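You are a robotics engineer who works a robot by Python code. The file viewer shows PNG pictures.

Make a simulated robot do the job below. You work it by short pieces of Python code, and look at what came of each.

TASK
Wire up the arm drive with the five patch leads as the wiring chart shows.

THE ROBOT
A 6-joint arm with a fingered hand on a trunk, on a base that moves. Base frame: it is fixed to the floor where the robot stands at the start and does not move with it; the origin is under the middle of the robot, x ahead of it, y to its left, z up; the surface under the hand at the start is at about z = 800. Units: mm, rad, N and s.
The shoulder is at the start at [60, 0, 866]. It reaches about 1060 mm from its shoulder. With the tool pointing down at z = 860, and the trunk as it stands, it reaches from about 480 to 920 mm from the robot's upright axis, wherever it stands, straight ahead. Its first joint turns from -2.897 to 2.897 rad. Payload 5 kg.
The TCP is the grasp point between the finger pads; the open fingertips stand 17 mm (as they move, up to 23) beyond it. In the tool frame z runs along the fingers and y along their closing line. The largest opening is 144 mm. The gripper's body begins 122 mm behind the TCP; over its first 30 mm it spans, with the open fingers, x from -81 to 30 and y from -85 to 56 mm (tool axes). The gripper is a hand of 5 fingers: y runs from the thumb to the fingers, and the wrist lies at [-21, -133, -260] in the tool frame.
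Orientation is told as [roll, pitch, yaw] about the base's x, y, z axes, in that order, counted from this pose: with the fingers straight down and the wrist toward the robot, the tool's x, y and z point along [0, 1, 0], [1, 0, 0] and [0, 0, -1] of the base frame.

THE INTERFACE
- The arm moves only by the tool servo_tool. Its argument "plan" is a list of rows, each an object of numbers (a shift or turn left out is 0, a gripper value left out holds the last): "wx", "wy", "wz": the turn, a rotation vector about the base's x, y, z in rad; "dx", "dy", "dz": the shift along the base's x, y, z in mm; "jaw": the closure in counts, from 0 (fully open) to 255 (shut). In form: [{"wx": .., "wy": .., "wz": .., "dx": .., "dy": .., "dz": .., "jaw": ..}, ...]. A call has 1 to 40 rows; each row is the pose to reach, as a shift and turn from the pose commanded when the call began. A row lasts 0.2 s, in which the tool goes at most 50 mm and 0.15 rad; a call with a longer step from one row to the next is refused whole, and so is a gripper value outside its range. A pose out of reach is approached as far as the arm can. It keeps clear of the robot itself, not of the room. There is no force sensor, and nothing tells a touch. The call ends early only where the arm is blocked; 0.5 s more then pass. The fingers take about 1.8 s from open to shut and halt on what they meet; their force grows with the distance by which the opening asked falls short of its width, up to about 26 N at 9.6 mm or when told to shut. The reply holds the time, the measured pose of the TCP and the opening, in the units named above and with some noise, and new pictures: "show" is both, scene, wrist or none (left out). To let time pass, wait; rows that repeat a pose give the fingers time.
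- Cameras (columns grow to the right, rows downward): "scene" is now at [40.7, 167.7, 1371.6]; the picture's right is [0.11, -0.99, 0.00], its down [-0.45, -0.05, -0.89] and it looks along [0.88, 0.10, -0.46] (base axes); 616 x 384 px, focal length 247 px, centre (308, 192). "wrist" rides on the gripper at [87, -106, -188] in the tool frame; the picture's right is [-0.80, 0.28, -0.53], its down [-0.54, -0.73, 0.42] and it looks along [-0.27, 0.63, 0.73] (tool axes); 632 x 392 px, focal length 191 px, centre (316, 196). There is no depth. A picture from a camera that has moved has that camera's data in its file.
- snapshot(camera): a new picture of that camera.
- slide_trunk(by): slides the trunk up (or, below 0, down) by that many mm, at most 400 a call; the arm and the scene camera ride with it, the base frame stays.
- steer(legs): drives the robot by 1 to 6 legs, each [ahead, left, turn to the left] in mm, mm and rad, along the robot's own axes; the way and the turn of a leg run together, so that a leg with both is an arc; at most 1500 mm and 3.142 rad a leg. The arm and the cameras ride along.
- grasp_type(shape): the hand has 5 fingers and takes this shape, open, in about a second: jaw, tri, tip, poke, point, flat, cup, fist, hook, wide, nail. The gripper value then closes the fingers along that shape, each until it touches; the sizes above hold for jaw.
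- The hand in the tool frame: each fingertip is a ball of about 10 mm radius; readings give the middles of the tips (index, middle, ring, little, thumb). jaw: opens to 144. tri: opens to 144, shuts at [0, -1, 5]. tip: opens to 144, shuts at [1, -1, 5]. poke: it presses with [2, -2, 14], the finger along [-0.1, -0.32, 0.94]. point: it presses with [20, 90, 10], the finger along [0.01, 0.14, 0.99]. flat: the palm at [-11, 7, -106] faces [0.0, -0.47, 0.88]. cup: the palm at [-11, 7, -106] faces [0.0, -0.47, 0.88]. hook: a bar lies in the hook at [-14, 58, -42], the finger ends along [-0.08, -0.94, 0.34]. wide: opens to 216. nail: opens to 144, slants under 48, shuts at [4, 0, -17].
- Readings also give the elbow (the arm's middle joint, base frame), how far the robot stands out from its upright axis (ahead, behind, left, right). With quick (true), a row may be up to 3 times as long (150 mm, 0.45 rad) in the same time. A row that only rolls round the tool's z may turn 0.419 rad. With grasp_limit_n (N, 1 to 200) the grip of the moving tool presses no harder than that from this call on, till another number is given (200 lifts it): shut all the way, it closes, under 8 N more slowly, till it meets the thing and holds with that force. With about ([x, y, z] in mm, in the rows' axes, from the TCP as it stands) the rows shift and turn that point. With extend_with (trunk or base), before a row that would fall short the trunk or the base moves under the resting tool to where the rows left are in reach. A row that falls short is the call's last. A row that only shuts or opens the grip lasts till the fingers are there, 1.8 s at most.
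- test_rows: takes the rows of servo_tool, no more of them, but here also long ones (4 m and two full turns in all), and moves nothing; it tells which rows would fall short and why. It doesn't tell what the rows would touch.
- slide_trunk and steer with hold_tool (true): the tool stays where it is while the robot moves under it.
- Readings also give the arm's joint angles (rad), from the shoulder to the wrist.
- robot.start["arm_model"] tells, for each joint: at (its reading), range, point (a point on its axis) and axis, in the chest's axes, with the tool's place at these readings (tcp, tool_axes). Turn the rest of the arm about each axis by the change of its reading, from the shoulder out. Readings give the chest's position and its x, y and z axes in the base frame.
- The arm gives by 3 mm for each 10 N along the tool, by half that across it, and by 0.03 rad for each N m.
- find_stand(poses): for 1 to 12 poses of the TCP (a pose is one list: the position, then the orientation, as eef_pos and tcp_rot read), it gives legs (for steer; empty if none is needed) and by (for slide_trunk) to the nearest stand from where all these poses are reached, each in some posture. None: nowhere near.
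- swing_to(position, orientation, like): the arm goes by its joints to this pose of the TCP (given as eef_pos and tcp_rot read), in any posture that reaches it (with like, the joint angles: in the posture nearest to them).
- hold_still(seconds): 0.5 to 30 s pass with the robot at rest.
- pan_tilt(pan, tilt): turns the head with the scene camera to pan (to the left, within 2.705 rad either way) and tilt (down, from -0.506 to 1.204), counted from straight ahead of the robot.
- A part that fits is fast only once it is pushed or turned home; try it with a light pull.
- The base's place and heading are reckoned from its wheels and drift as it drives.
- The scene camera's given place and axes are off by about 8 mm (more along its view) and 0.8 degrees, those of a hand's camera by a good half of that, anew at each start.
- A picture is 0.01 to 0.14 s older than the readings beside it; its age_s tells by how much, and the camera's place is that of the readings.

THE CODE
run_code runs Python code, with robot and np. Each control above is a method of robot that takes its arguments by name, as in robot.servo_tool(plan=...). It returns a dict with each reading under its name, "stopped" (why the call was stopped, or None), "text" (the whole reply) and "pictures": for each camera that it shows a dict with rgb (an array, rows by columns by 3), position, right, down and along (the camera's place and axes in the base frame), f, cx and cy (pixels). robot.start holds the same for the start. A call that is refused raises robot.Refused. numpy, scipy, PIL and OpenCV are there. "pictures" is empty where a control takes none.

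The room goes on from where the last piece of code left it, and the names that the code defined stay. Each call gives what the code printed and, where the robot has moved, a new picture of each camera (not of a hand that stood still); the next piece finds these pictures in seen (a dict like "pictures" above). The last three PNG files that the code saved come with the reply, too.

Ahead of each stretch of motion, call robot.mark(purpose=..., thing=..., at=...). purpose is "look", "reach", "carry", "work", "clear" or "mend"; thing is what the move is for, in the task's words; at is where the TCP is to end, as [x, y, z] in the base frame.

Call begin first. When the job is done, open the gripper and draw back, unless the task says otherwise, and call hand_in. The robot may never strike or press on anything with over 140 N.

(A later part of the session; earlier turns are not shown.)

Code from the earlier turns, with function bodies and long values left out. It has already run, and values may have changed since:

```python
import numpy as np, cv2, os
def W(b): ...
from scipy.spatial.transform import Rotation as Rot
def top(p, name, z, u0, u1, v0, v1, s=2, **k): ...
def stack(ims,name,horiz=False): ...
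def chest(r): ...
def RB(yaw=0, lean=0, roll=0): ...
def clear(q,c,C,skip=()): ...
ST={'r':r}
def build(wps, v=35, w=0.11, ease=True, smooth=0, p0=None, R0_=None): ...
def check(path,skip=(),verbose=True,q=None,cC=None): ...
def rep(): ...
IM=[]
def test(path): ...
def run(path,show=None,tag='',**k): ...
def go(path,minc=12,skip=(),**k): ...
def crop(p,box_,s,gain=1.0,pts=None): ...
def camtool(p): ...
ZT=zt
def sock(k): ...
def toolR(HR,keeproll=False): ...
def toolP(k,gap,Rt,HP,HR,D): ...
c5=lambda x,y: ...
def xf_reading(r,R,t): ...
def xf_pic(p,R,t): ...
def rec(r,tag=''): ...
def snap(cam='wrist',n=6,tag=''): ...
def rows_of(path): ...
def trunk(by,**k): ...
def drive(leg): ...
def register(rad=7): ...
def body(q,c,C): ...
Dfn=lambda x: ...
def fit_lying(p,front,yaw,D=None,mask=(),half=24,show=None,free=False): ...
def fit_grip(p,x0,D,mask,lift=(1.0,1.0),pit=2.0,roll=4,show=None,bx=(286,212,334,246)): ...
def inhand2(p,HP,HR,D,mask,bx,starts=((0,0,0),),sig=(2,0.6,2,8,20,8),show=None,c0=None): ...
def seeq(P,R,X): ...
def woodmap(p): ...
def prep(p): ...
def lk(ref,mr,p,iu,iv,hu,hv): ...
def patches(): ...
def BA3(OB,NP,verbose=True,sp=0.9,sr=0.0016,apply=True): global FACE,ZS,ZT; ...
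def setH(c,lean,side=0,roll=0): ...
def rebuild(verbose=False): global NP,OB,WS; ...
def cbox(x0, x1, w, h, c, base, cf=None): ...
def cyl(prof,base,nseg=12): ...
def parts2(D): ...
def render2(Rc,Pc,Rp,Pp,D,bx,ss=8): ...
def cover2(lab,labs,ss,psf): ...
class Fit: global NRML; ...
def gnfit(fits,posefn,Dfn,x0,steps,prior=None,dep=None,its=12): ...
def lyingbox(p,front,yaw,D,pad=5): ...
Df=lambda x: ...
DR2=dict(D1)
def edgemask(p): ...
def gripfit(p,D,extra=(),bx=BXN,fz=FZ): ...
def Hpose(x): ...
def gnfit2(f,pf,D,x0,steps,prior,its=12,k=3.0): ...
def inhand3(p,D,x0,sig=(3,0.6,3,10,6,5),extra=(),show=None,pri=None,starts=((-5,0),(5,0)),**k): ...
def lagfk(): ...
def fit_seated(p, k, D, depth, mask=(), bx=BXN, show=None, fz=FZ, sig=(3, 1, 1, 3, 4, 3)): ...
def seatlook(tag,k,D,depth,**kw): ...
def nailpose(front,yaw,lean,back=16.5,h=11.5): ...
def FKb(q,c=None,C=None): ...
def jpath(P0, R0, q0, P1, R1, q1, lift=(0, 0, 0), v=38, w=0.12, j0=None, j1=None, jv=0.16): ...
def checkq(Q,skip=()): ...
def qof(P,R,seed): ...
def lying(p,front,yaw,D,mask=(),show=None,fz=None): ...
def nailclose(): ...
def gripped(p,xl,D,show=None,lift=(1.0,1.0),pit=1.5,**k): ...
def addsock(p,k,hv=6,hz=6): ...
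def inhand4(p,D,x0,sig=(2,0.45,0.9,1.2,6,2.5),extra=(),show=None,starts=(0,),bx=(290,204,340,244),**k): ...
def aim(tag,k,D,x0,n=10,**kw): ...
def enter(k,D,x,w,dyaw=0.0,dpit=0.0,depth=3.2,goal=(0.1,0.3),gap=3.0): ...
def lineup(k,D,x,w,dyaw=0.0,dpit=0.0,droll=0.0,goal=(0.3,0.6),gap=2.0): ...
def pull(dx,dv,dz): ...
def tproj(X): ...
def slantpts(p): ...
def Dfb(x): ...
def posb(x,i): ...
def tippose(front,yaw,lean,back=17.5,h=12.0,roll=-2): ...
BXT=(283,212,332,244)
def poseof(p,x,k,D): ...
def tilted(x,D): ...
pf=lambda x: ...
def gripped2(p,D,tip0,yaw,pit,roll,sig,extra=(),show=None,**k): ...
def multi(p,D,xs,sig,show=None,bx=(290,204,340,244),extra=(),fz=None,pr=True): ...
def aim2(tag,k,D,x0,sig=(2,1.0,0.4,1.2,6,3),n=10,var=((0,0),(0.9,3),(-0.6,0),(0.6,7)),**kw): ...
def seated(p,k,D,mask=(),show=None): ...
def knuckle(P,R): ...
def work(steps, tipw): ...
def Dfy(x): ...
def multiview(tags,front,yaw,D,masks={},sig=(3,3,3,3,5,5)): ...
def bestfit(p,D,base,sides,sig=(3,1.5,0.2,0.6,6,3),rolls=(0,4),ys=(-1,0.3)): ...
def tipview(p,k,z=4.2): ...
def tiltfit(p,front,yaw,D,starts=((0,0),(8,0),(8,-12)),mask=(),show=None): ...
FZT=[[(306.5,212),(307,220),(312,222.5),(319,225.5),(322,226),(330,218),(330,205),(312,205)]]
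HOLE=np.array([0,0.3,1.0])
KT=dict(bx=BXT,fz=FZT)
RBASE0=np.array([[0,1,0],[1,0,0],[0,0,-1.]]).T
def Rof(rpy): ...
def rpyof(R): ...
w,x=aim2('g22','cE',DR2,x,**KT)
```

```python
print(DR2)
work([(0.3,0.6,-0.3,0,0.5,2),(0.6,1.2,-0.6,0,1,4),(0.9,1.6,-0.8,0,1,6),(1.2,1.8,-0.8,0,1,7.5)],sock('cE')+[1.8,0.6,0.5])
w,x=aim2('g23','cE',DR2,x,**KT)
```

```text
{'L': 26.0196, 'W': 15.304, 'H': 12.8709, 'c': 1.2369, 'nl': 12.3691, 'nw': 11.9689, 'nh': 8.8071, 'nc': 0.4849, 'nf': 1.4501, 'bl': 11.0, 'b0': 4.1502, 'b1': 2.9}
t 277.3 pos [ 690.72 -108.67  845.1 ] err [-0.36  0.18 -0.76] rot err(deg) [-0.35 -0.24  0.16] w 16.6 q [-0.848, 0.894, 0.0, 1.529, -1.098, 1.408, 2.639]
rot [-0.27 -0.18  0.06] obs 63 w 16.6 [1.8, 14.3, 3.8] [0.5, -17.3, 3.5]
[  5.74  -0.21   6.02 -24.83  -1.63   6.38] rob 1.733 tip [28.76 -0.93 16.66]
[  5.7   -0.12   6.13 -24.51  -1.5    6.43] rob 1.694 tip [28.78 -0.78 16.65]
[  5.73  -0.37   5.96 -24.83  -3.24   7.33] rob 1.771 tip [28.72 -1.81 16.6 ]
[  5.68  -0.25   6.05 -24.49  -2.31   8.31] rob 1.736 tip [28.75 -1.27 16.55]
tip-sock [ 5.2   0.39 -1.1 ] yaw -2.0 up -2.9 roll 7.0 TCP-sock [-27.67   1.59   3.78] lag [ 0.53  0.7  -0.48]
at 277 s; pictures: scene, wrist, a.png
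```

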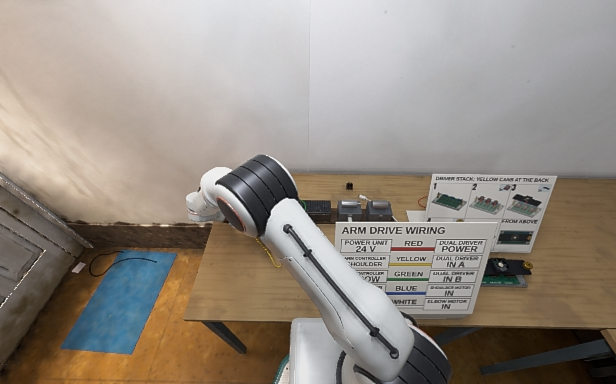

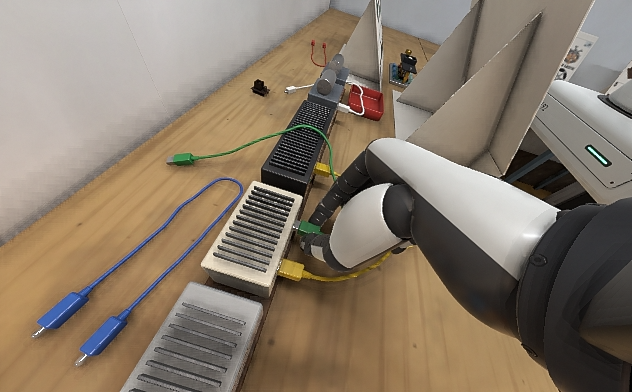

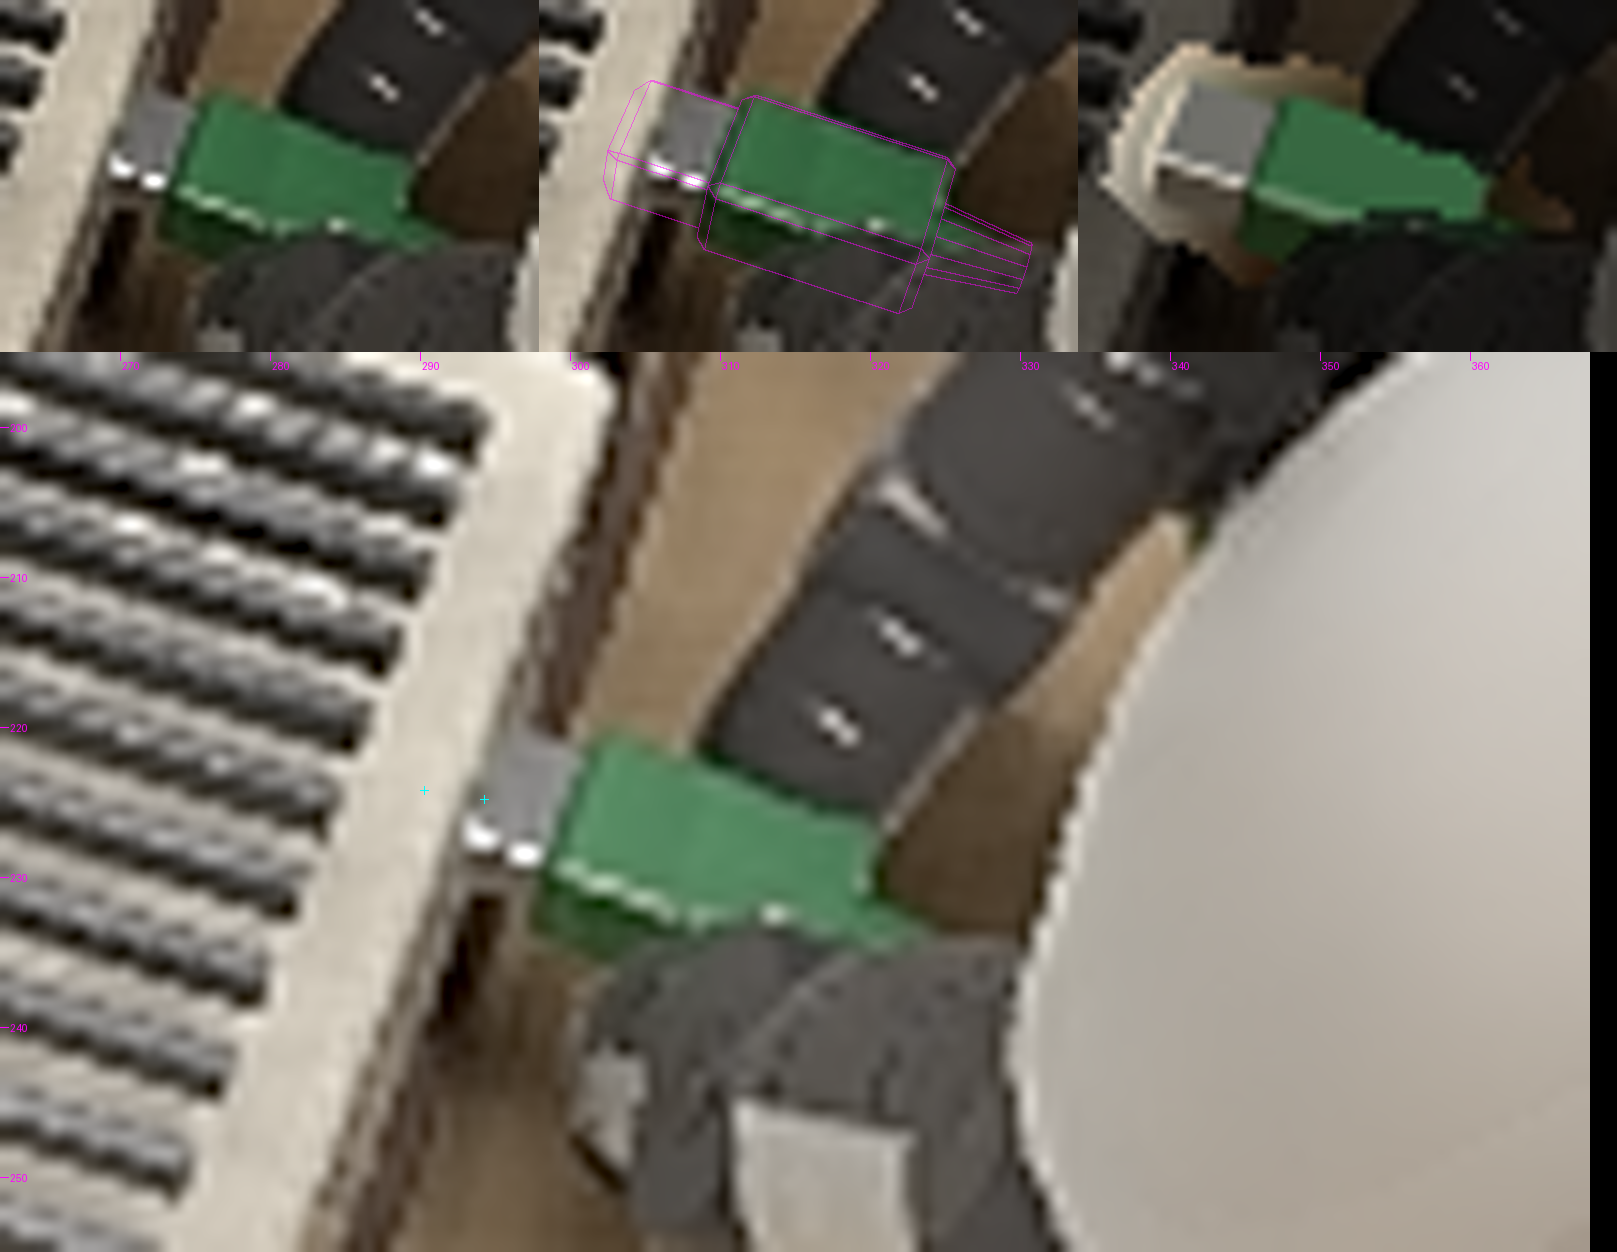

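```python
p0=ST['p'].copy()
run([(p0+d,ST['R'],255) for d in np.array([[1.5,0,0],[3,0.1,0],[4.5,0.3,0],[6,0.6,0],[7.4,1.0,0],[8.8,1.4,0]])])
def seatT(tag,k,D,depth):
    return seatlook(tag,k,D,depth,bx=BXT,fz=FZT)
w,xs=seatT('g24','cE',DR2,8)
```

```text
t 278.9 pos [ 693.05 -108.46  845.5 ] err [-6.83 -1.01 -0.36] rot err(deg) [-0.34  0.05 -0.12] w 16.7 q [-0.843, 0.906, 0.0, 1.506, -1.098, 1.422, 2.623]
BA [ 694.68 -107.78  844.9 ] BA-cmd [-5.2  -0.33 -0.95] rot [-0.44  0.04 -0.21] [ 1.8 14.3  3.8] [  0.8 -17.5   3.4] index [-22.5  -12.5    0.33] thumb [-21.45  19.3    0.53]
front-sock [-4.83  0.36 -0.17] down,yaw,roll [ 1.38 -1.79  0.74] depth 7.5 rob 1.00
at 279 s; pictures: scene, wrist, a.png
```

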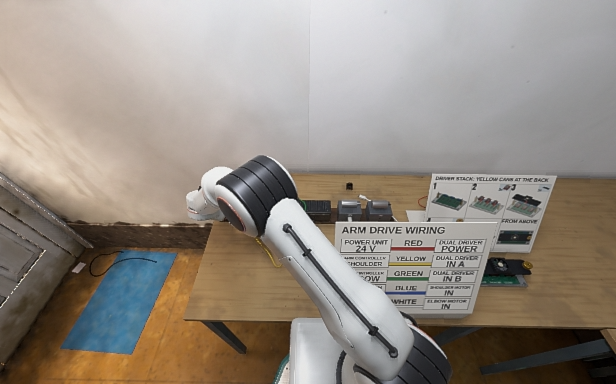

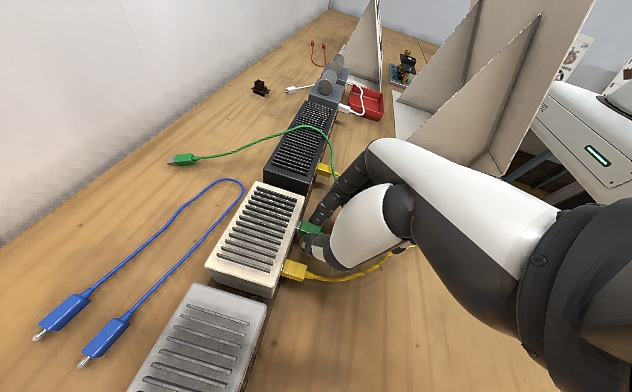

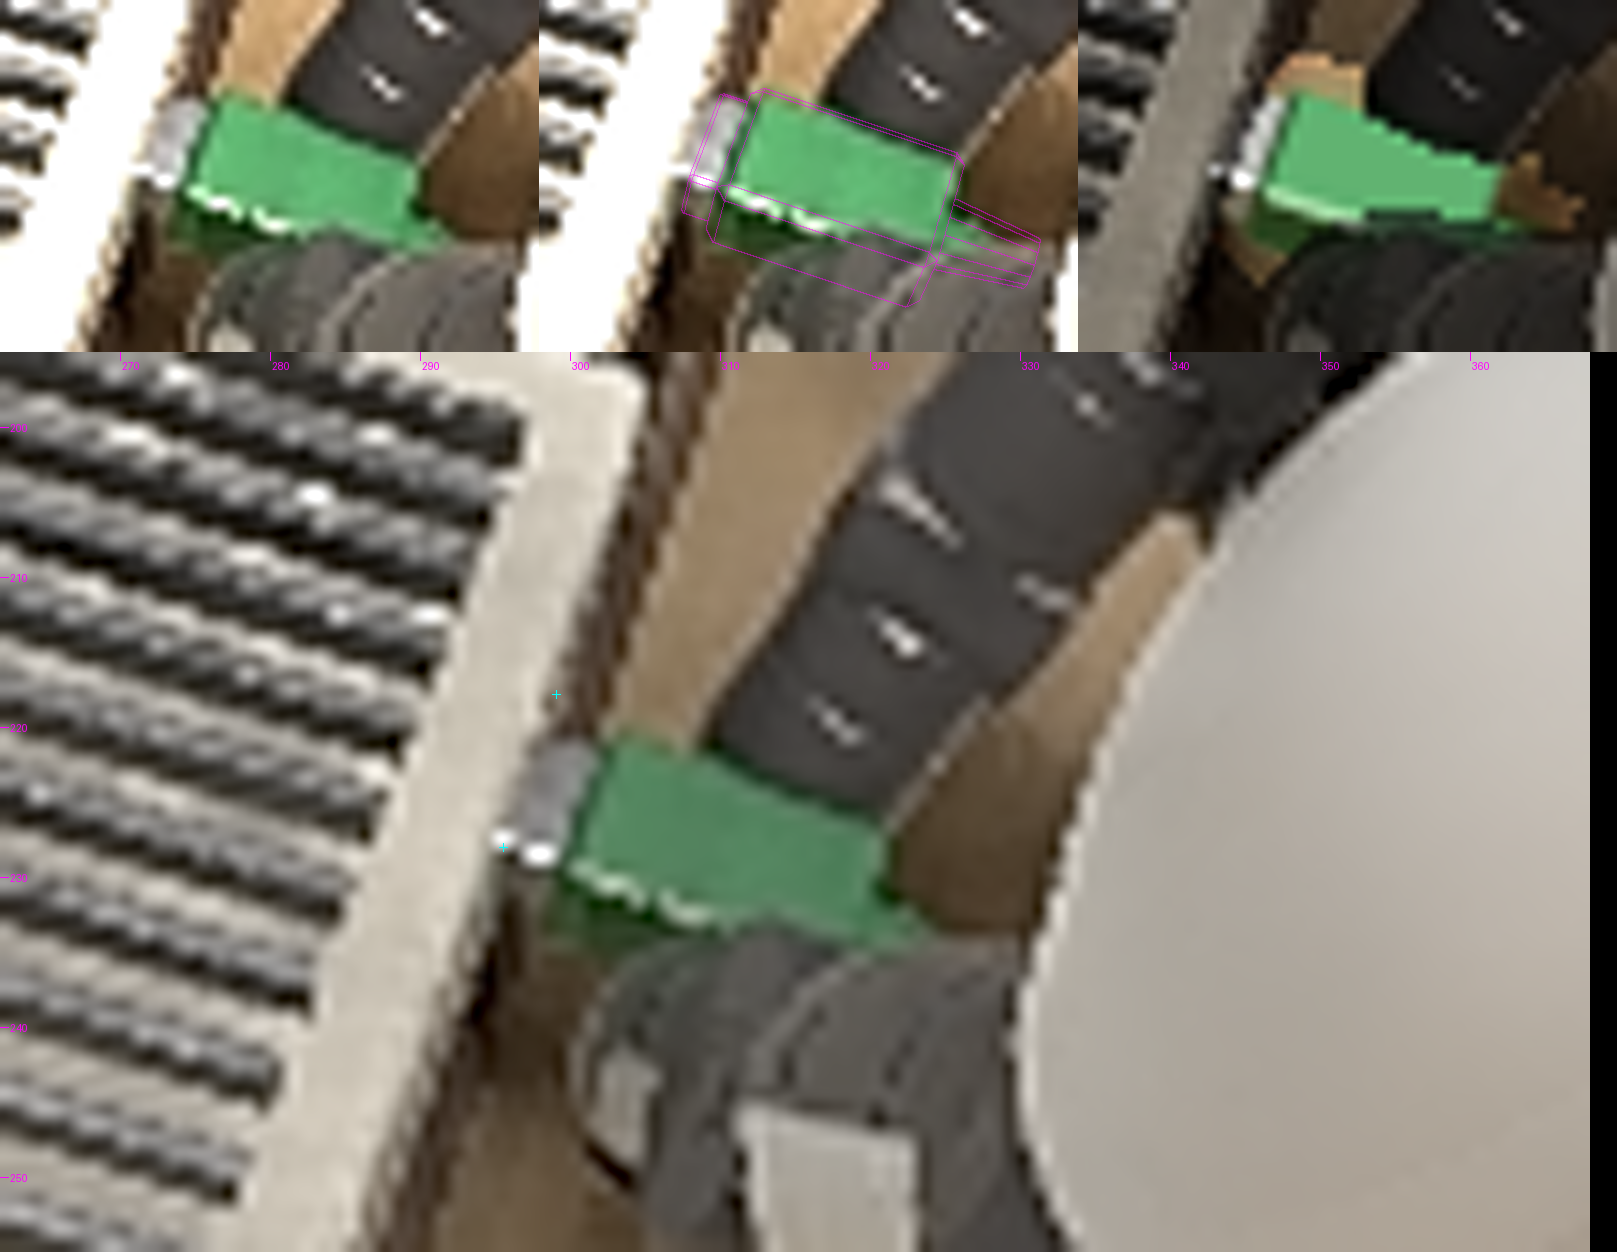

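```python
p0=ST['p'].copy()
run([(p0+d,ST['R'],255) for d in np.array([[1.4,0.4,0],[2.8,0.8,0],[4.2,1.1,0],[5.6,1.2,0],[6.8,1.2,0]])])
w,xs=seatT('g25','cE',DR2,11.5)
```

```text
t 280.2 pos [ 698.78 -108.24  846.6 ] err [-7.9  -1.99  0.74] rot err(deg) [-0.45  0.11 -0.23] w 17.2 q [-0.836, 0.915, 0.0, 1.487, -1.1, 1.431, 2.608]
BA [ 699.6  -107.6   845.29] BA-cmd [-7.08 -1.35 -0.57] rot [-0.52  0.14 -0.3 ] [ 1.1 15.   3.4] [ -0.1 -16.6   2.9] index [-18.46 -12.97   0.84] thumb [-17.6   18.64   1.01]
front-sock [-0.29  0.28 -0.08] down,yaw,roll [-2.27  0.75  2.93] depth 12.1 rob 0.76
at 280 s; pictures: scene, wrist, a.png
```

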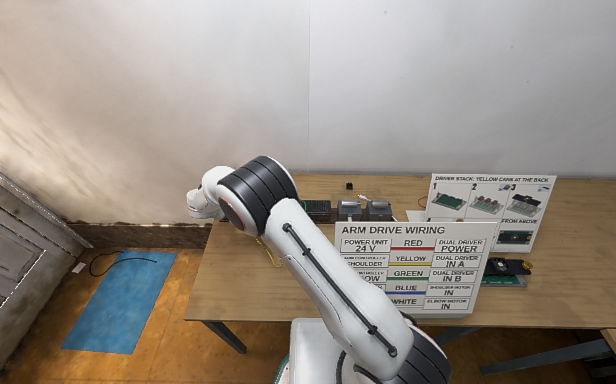

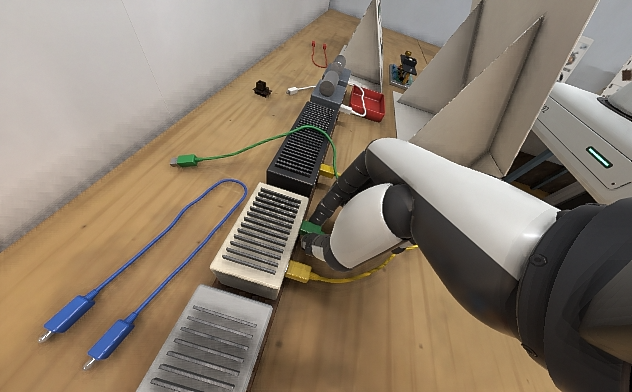

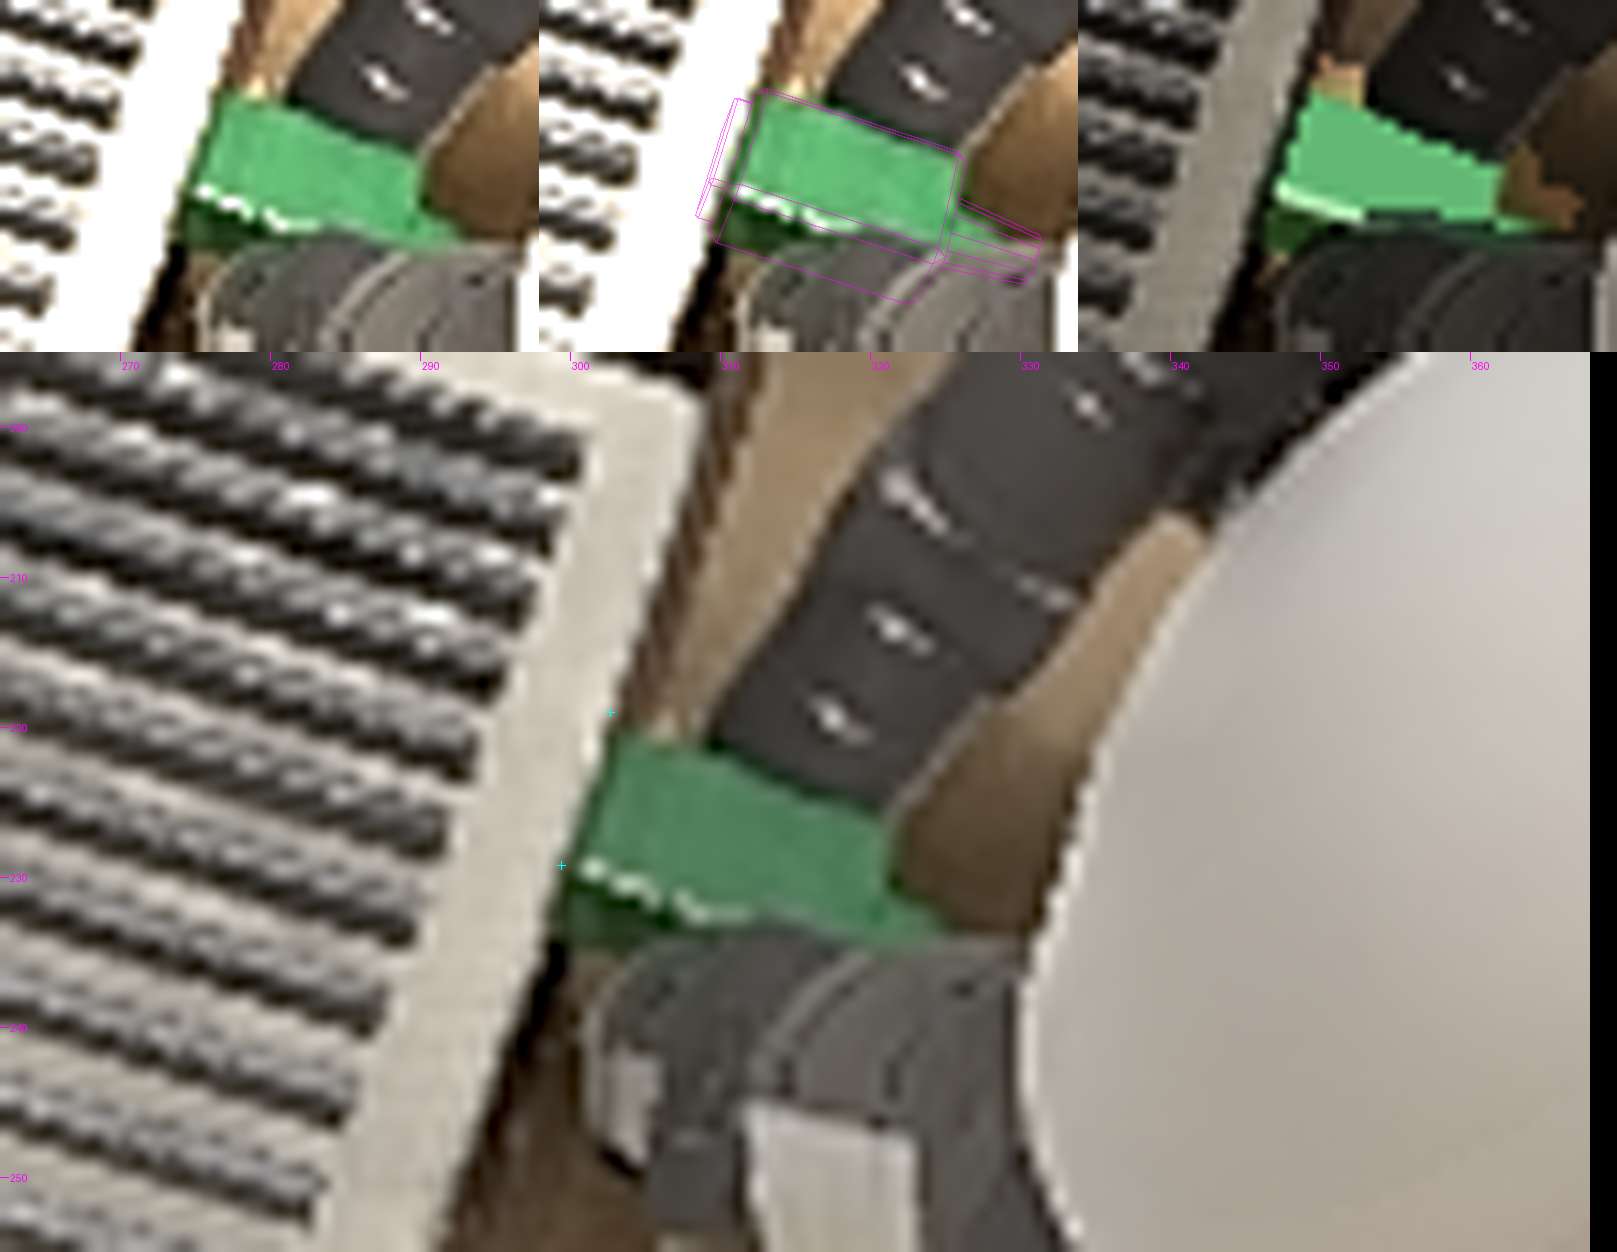

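```python
pull(-(7.1+3.9),-2.2,0.2)
w,xs=seatT('g26','cE',DR2,12)
```

```text
t 281.2 pos [ 696.16 -108.74  844.7 ] err [ 0.48 -0.29 -1.36] rot err(deg) [-0.24 -0.25  0.28] w 17.2 q [-0.841, 0.901, 0.0, 1.515, -1.101, 1.41, 2.632]
BA [ 697.49 -108.2   845.06] BA-cmd [ 1.81  0.26 -1.  ] rot [-0.29 -0.26  0.19] [ 1.4 14.1  4.2] [  0.6 -16.4   3. ] index [-19.8  -12.67  -0.09] thumb [-19.17  17.83   1.  ]
front-sock [-0.18  0.21  0.  ] down,yaw,roll [-3.01 -1.5   4.18] depth 12.2 rob 0.75
at 281 s; pictures: scene, wrist, a.png
```

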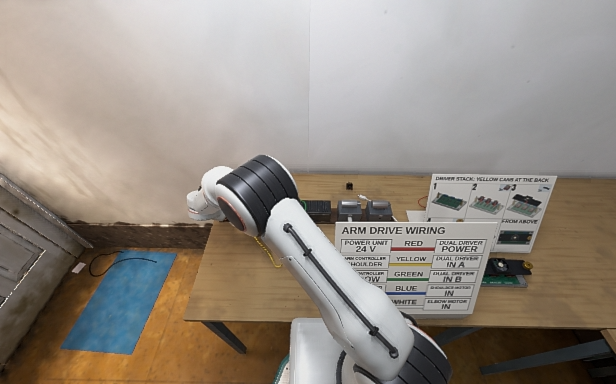

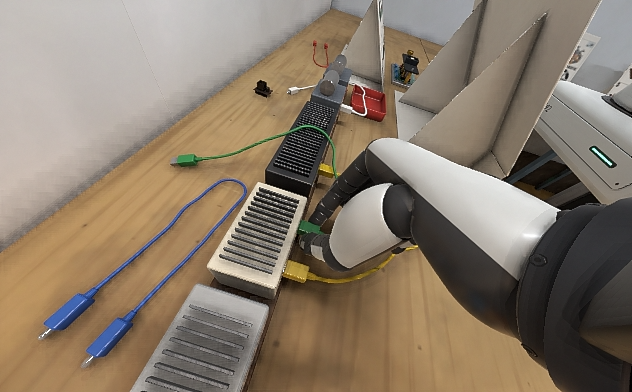

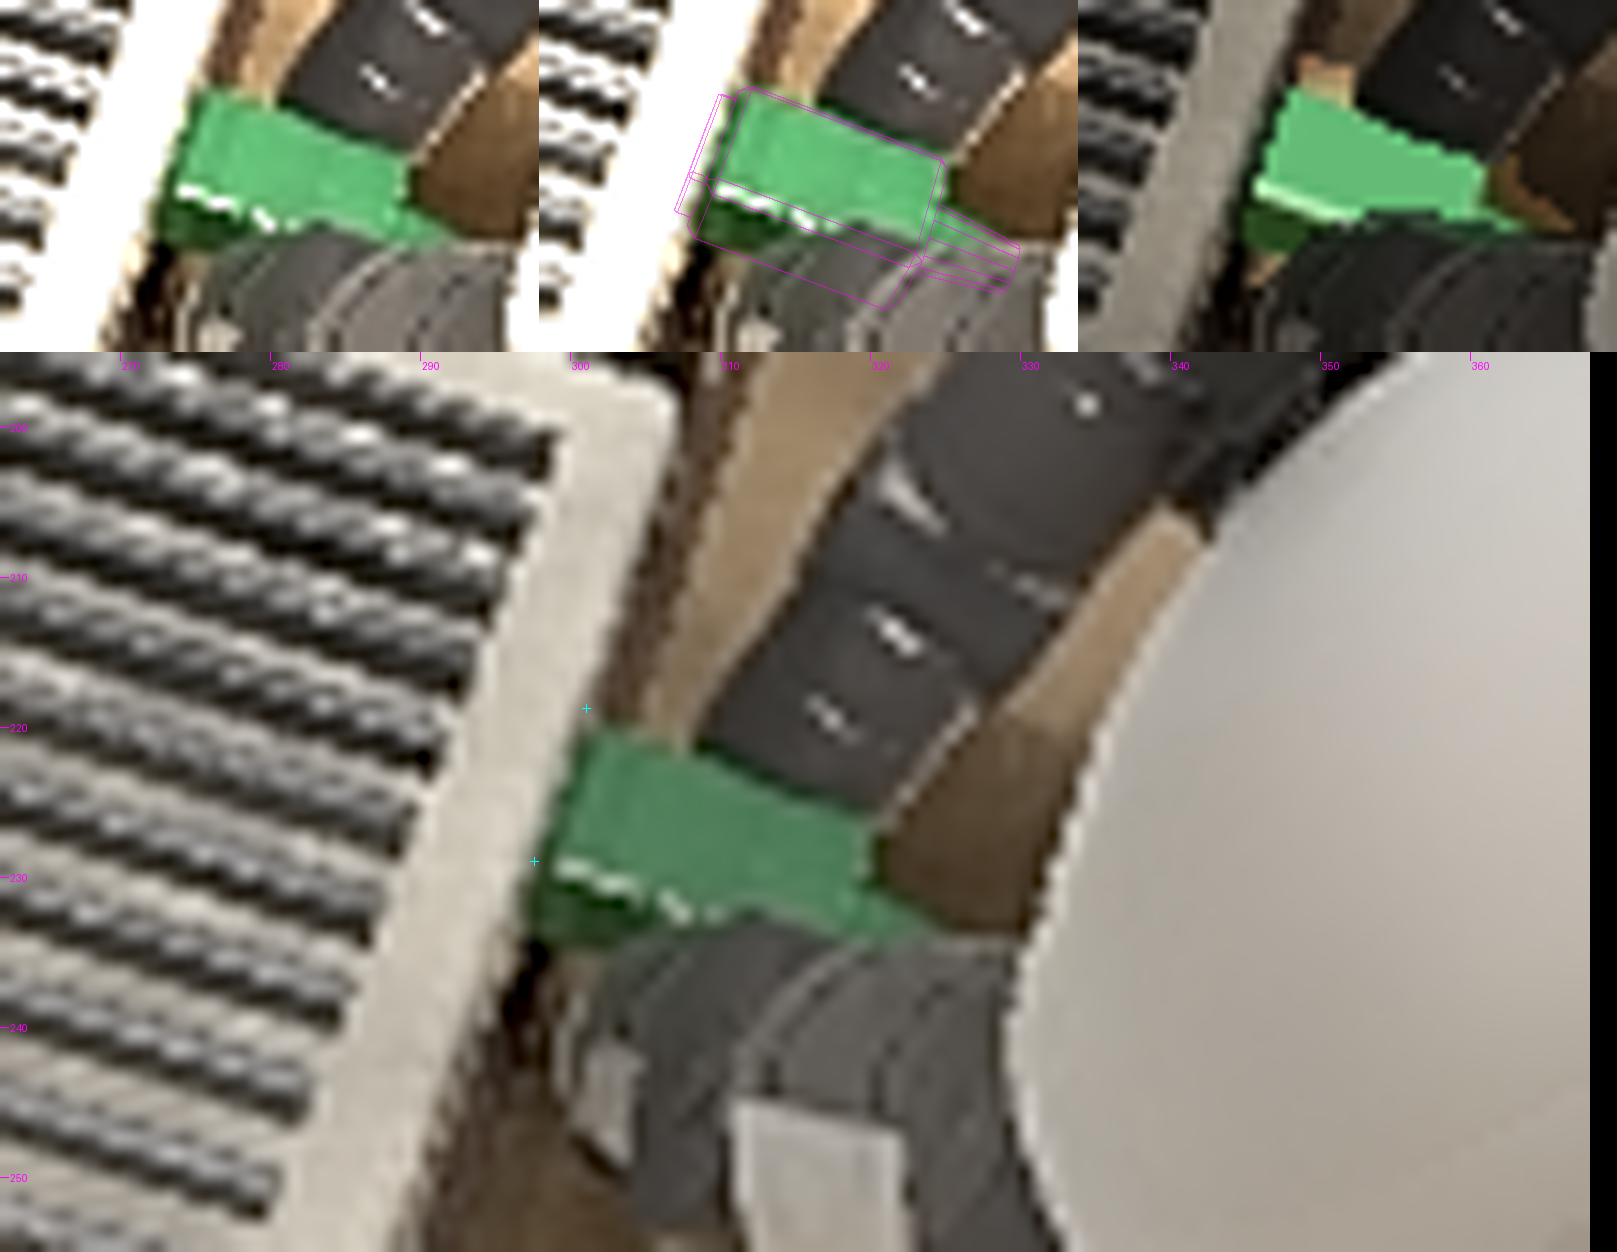

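```python
for t in ['g20','g21','g22','g23','g24','g26']:
    p=[q for q in IM if q['tag']==t][-1];tp,tR=camtool(p);ft=np.array(p['r']['fingertips']);d=tR@(ft[4]-ft[0]);print(t,'pinch line roll %.1f yaw %.1f'%(np.degrees(np.arcsin(d[2]/np.linalg.norm(d))),np.degrees(np.arctan2(-d[0],d[1]))),Rot.from_matrix(tR@np.diag([1,-1,-1.])).as_euler('ZXY',degrees=True))
sh=[];G2=tiltfit(w,[944,-175],13,DR2,starts=((0,0),(6,-25),(6,-10),(3,10)),show=sh);print(G2)
top(w,'b.png',ZT+6,640,1020,120,-420,s=2.5)
stack(sh+[crop(w,(150,110,350,200),8,1.2)],'a.png')
```

```text
g20 pinch line roll -2.2 yaw -4.4 [ -5.34  -3.84 -20.26]
g21 pinch line roll -5.8 yaw -0.6 [ -3.66  -6.   -20.59]
g22 pinch line roll -5.6 yaw 0.1 [ -3.9   -6.91 -23.18]
g23 pinch line roll 0.2 yaw -1.1 [ -3.54   0.53 -21.59]
g24 pinch line roll 0.4 yaw -1.9 [ -3.81   0.35 -21.38]
g26 pinch line roll 2.1 yaw -1.2 [ -3.41   0.52 -21.67]
[ 934.96 -173.23   19.63   14.58   -7.1 ] z 7.6 rob 0.827
[ 934.48 -172.47   18.67   14.81  -20.43] z 8.7 rob 0.880
[ 934.96 -173.07   19.68   14.86   -7.27] z 7.7 rob 0.831
[ 935.06 -173.2    20.13   14.32   -7.09] z 7.6 rob 0.827
[ 934.96 -173.23  807.46   19.63   14.58   -7.1 ]
at 281 s; pictures: b.png, a.png
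```

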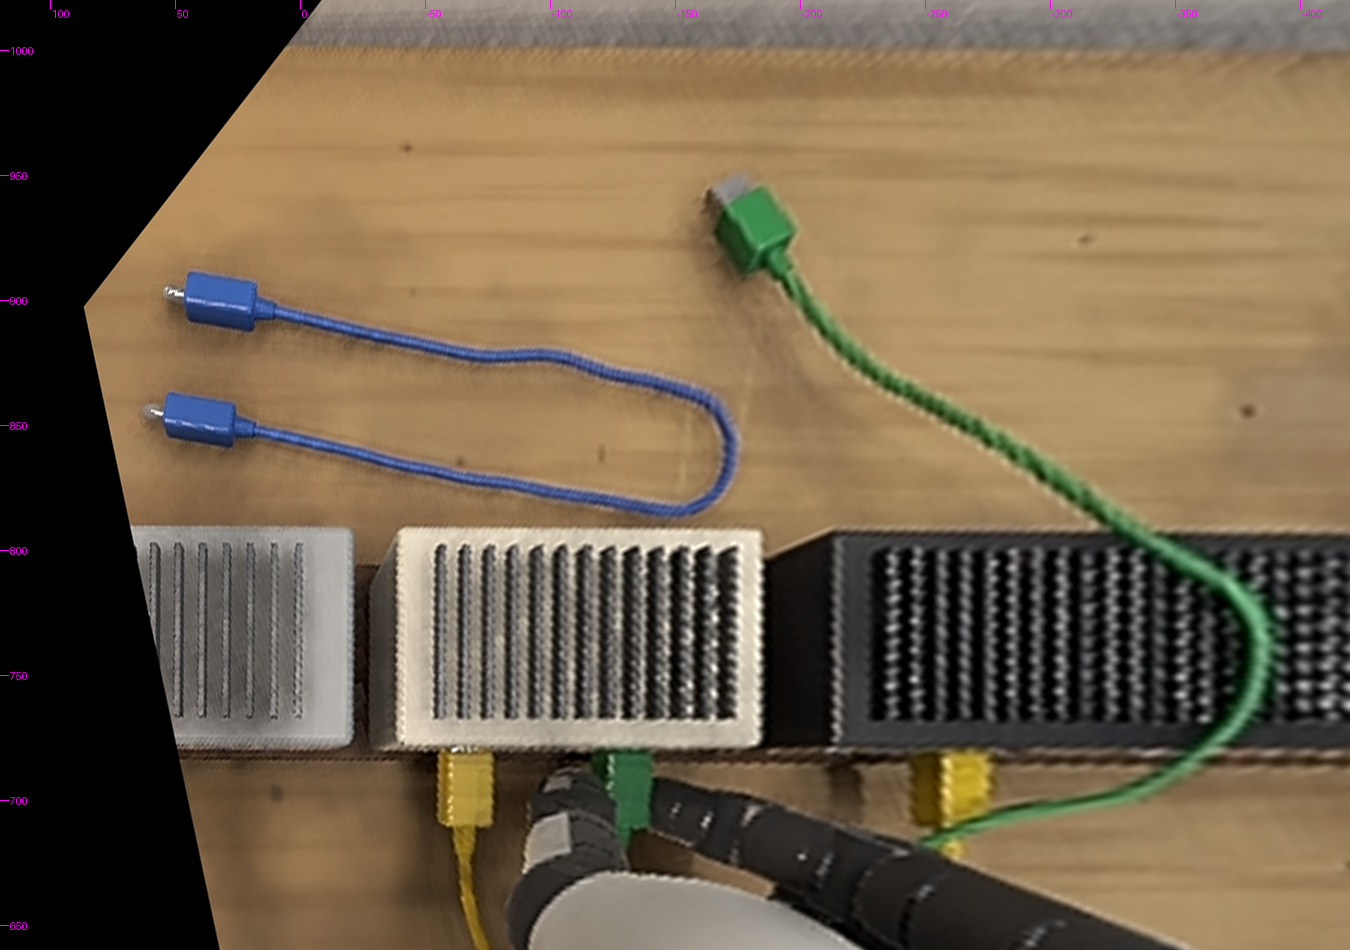

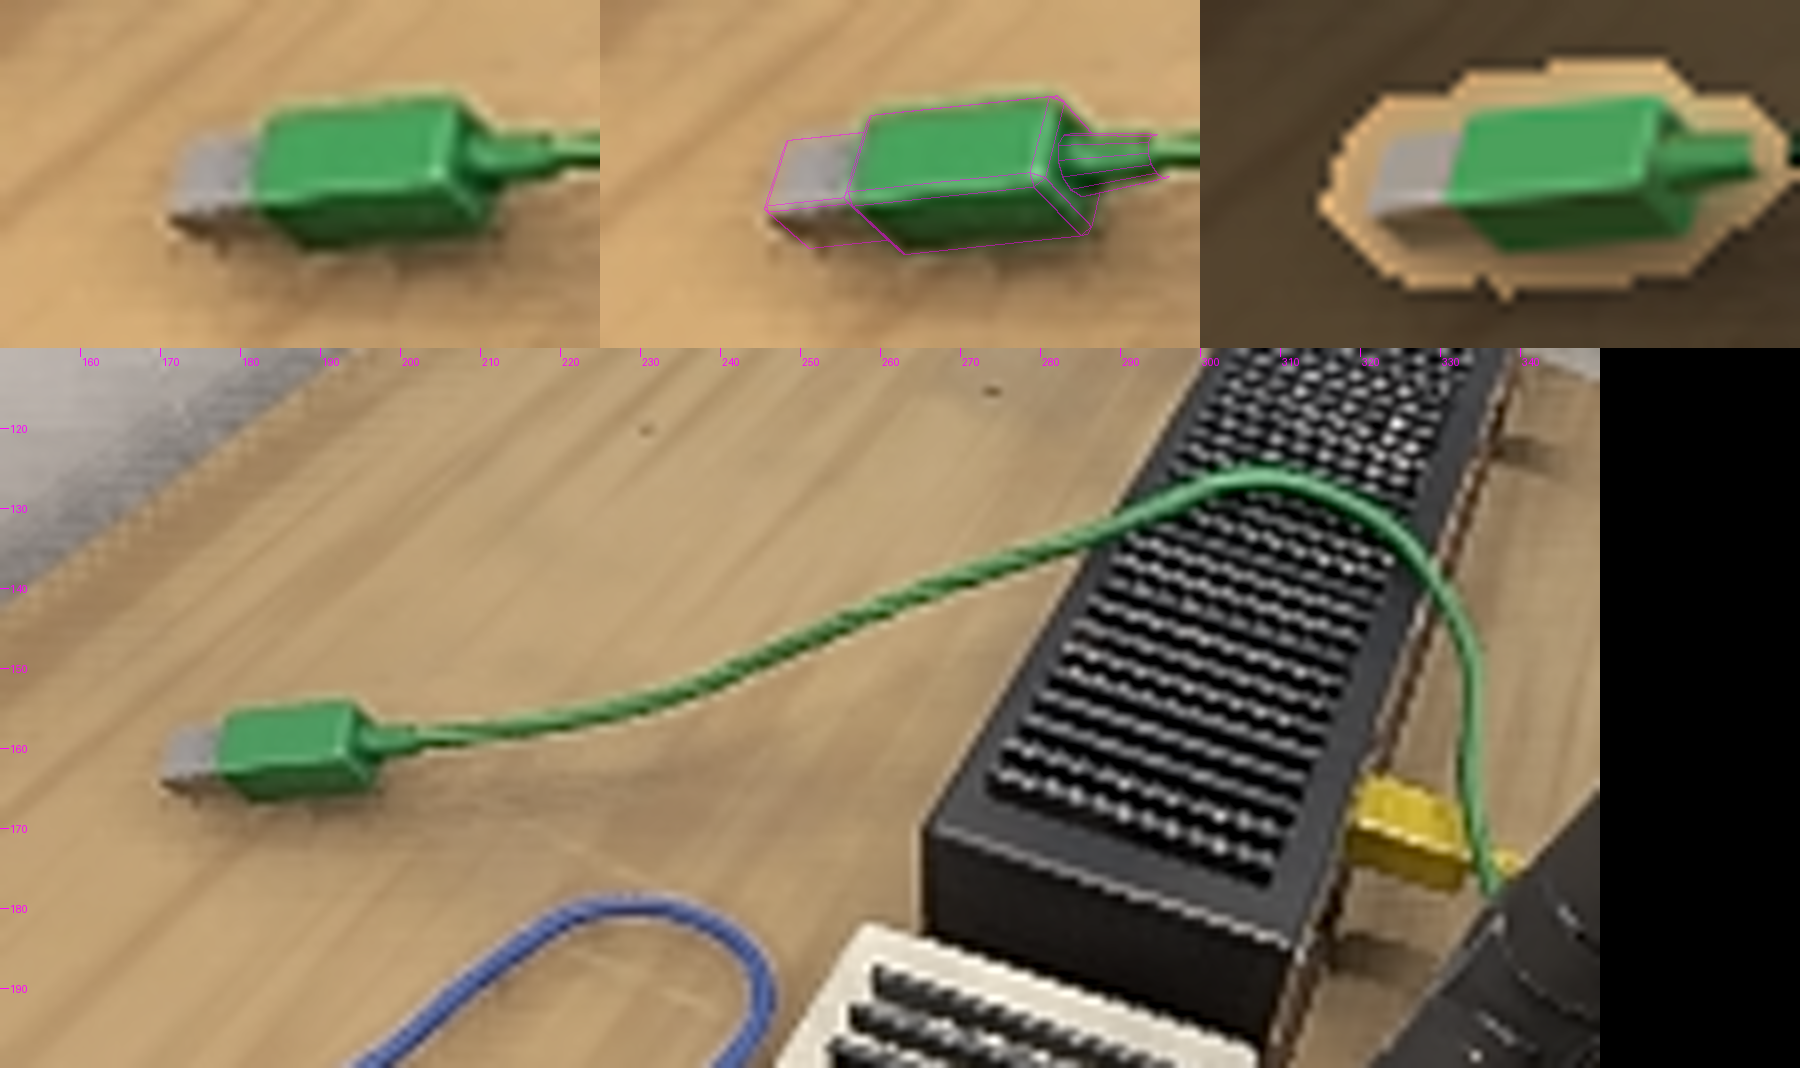

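```python
Pg,Rg=tippose(G2[:2],G2[3],-4,back=17.2,h=12.3,roll=-3)
p0=ST['p'].copy();Rn=ST['R'].copy()
rel=[(p0+[1.5,0,0],Rn,214)]
path=build([(p0+[0,0,28],Rn,214,14),(p0+[15,-3,75],Rn,210),(np.array([800,-140,940.]),RB(8,-12,-1),205),(Pg+[-8,2,85],Rg,200),(Pg+[0,0,42],Rg,200,22)],smooth=1,p0=rel[0][0])
path=[(a,b,min(c,214)) for a,b,c in path]
check(rel+path);print(test(rel+path)[:150])
# insertion pose check at INB
xg=np.array([6.0,-0.6,5.0,-18.6,0,0]);HP,HR=Hpose(xg);Rt=toolR(HR);Pt=toolP('INB',-12.4,Rt,HP,HR,DR2);q=qof(Pt,Rt,ST['r']['joint angles']);print(q,clear(q,*chest(ST['r']))[:4])
```

```text
rows 15 maxdq 0.16 qend [-0.52  1.27  0.    0.72 -1.19  1.56  1.57] bad [] {'dev': (12, 'hand', 0), 'wall': (48, 'cam', 14)}
every row is in reach
fingertips at the last pose, as now bent (base frame): [[790.0, 517.0, 856.0], [761.0, 508.0, 940.0], [748.0, 487.0, 948.0], [73
[-0.62  0.71  0.    1.9  -1.19  1.13  2.7 ] [(11, 'dev', 'hand'), (76, 'mot', 'hand'), (89, 'motc', 'hand'), (110, 'foot', 'hand')]
at 281 s; pictures: scene, wrist
```

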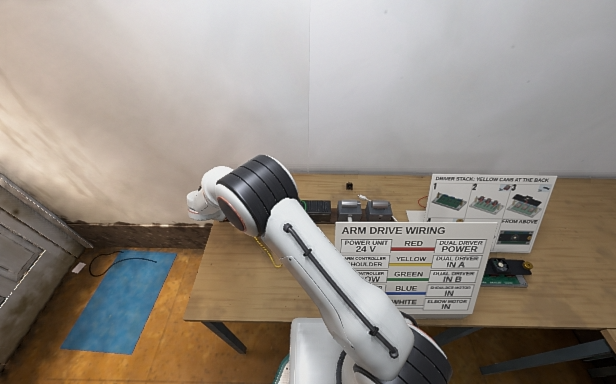

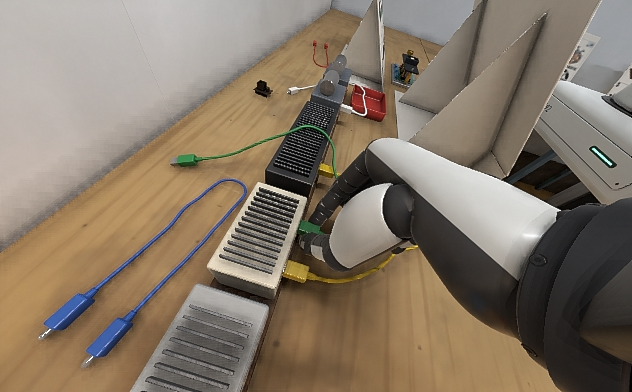

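```python
robot.mark(purpose='clear',thing='green lead plug in ARM CONTROLLER ELBOW',at=W(p0+[0,0,28]).tolist())
run([(p0,Rn,214)])
robot.mark(purpose='reach',thing='green lead, second plug',at=W(Pg).tolist())
path=build([(p0+[0,0,28],Rn,214,14),(p0+[15,-3,75],Rn,210),(np.array([800,-140,940.]),RB(8,-12,-1),205),(Pg+[-8,2,85],Rg,200),(Pg+[0,0,42],Rg,200,22)],smooth=1)
go(path,minc=10)
w=snap('wrist',8,'g30');rebuild();tp,tR=camtool(w);print('BA-cmd',tp-ST['p'],ST['r']['width'],ST['r']['fingertips'])
sh=[];G2b=tiltfit(w,G2[:2],G2[3],DR2,starts=((14,-7),(10,0),(14,-20)),show=sh);print(G2b)
stack(sh+[crop(w,(200,150,420,300),7,1.2)],'a.png')
```

```text
t 282.0 pos [ 694.68 -108.39  845.4 ] err [-1.    0.06 -0.66] rot err(deg) [-0.12 -0.26  0.16] w 21.5 q [-0.843, 0.901, 0.0, 1.517, -1.1, 1.41, 2.632]
rows 14 maxdq 0.16 qend [-0.52  1.27  0.    0.72 -1.19  1.56  1.56] bad [] {'dev': (14, 'hand', 0), 'wall': (49, 'cam', 13)}
t 285.4 pos [ 915.97 -179.03  857.3 ] err [-0.98  0.67 -1.64] rot err(deg) [ 0.01 -0.31 -0.19] w 28.1 q [-0.517, 1.265, 0.0, 0.731, -1.187, 1.553, 1.581]
BA-cmd [ 1.11  1.02 -2.42] 28.1 [[-0.6, 25.4, 5.7], [-11.5, -5.9, -67.3], [-36.3, -10.1, -78.9], [-51.4, -13.0, -87.9], [-0.1, -25.9, 4.9]]
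[ 935.13 -173.2    20.92   13.56   -6.43] z 7.4 rob 1.280
[ 935.42 -173.38   22.28   10.51   -6.58] z 6.8 rob 1.280
[ 934.96 -172.85   21.13   14.42   -9.46] z 7.8 rob 1.303
[ 935.42 -173.38  806.82   22.28   10.51   -6.58]
at 285 s; pictures: scene, wrist, a.png
```

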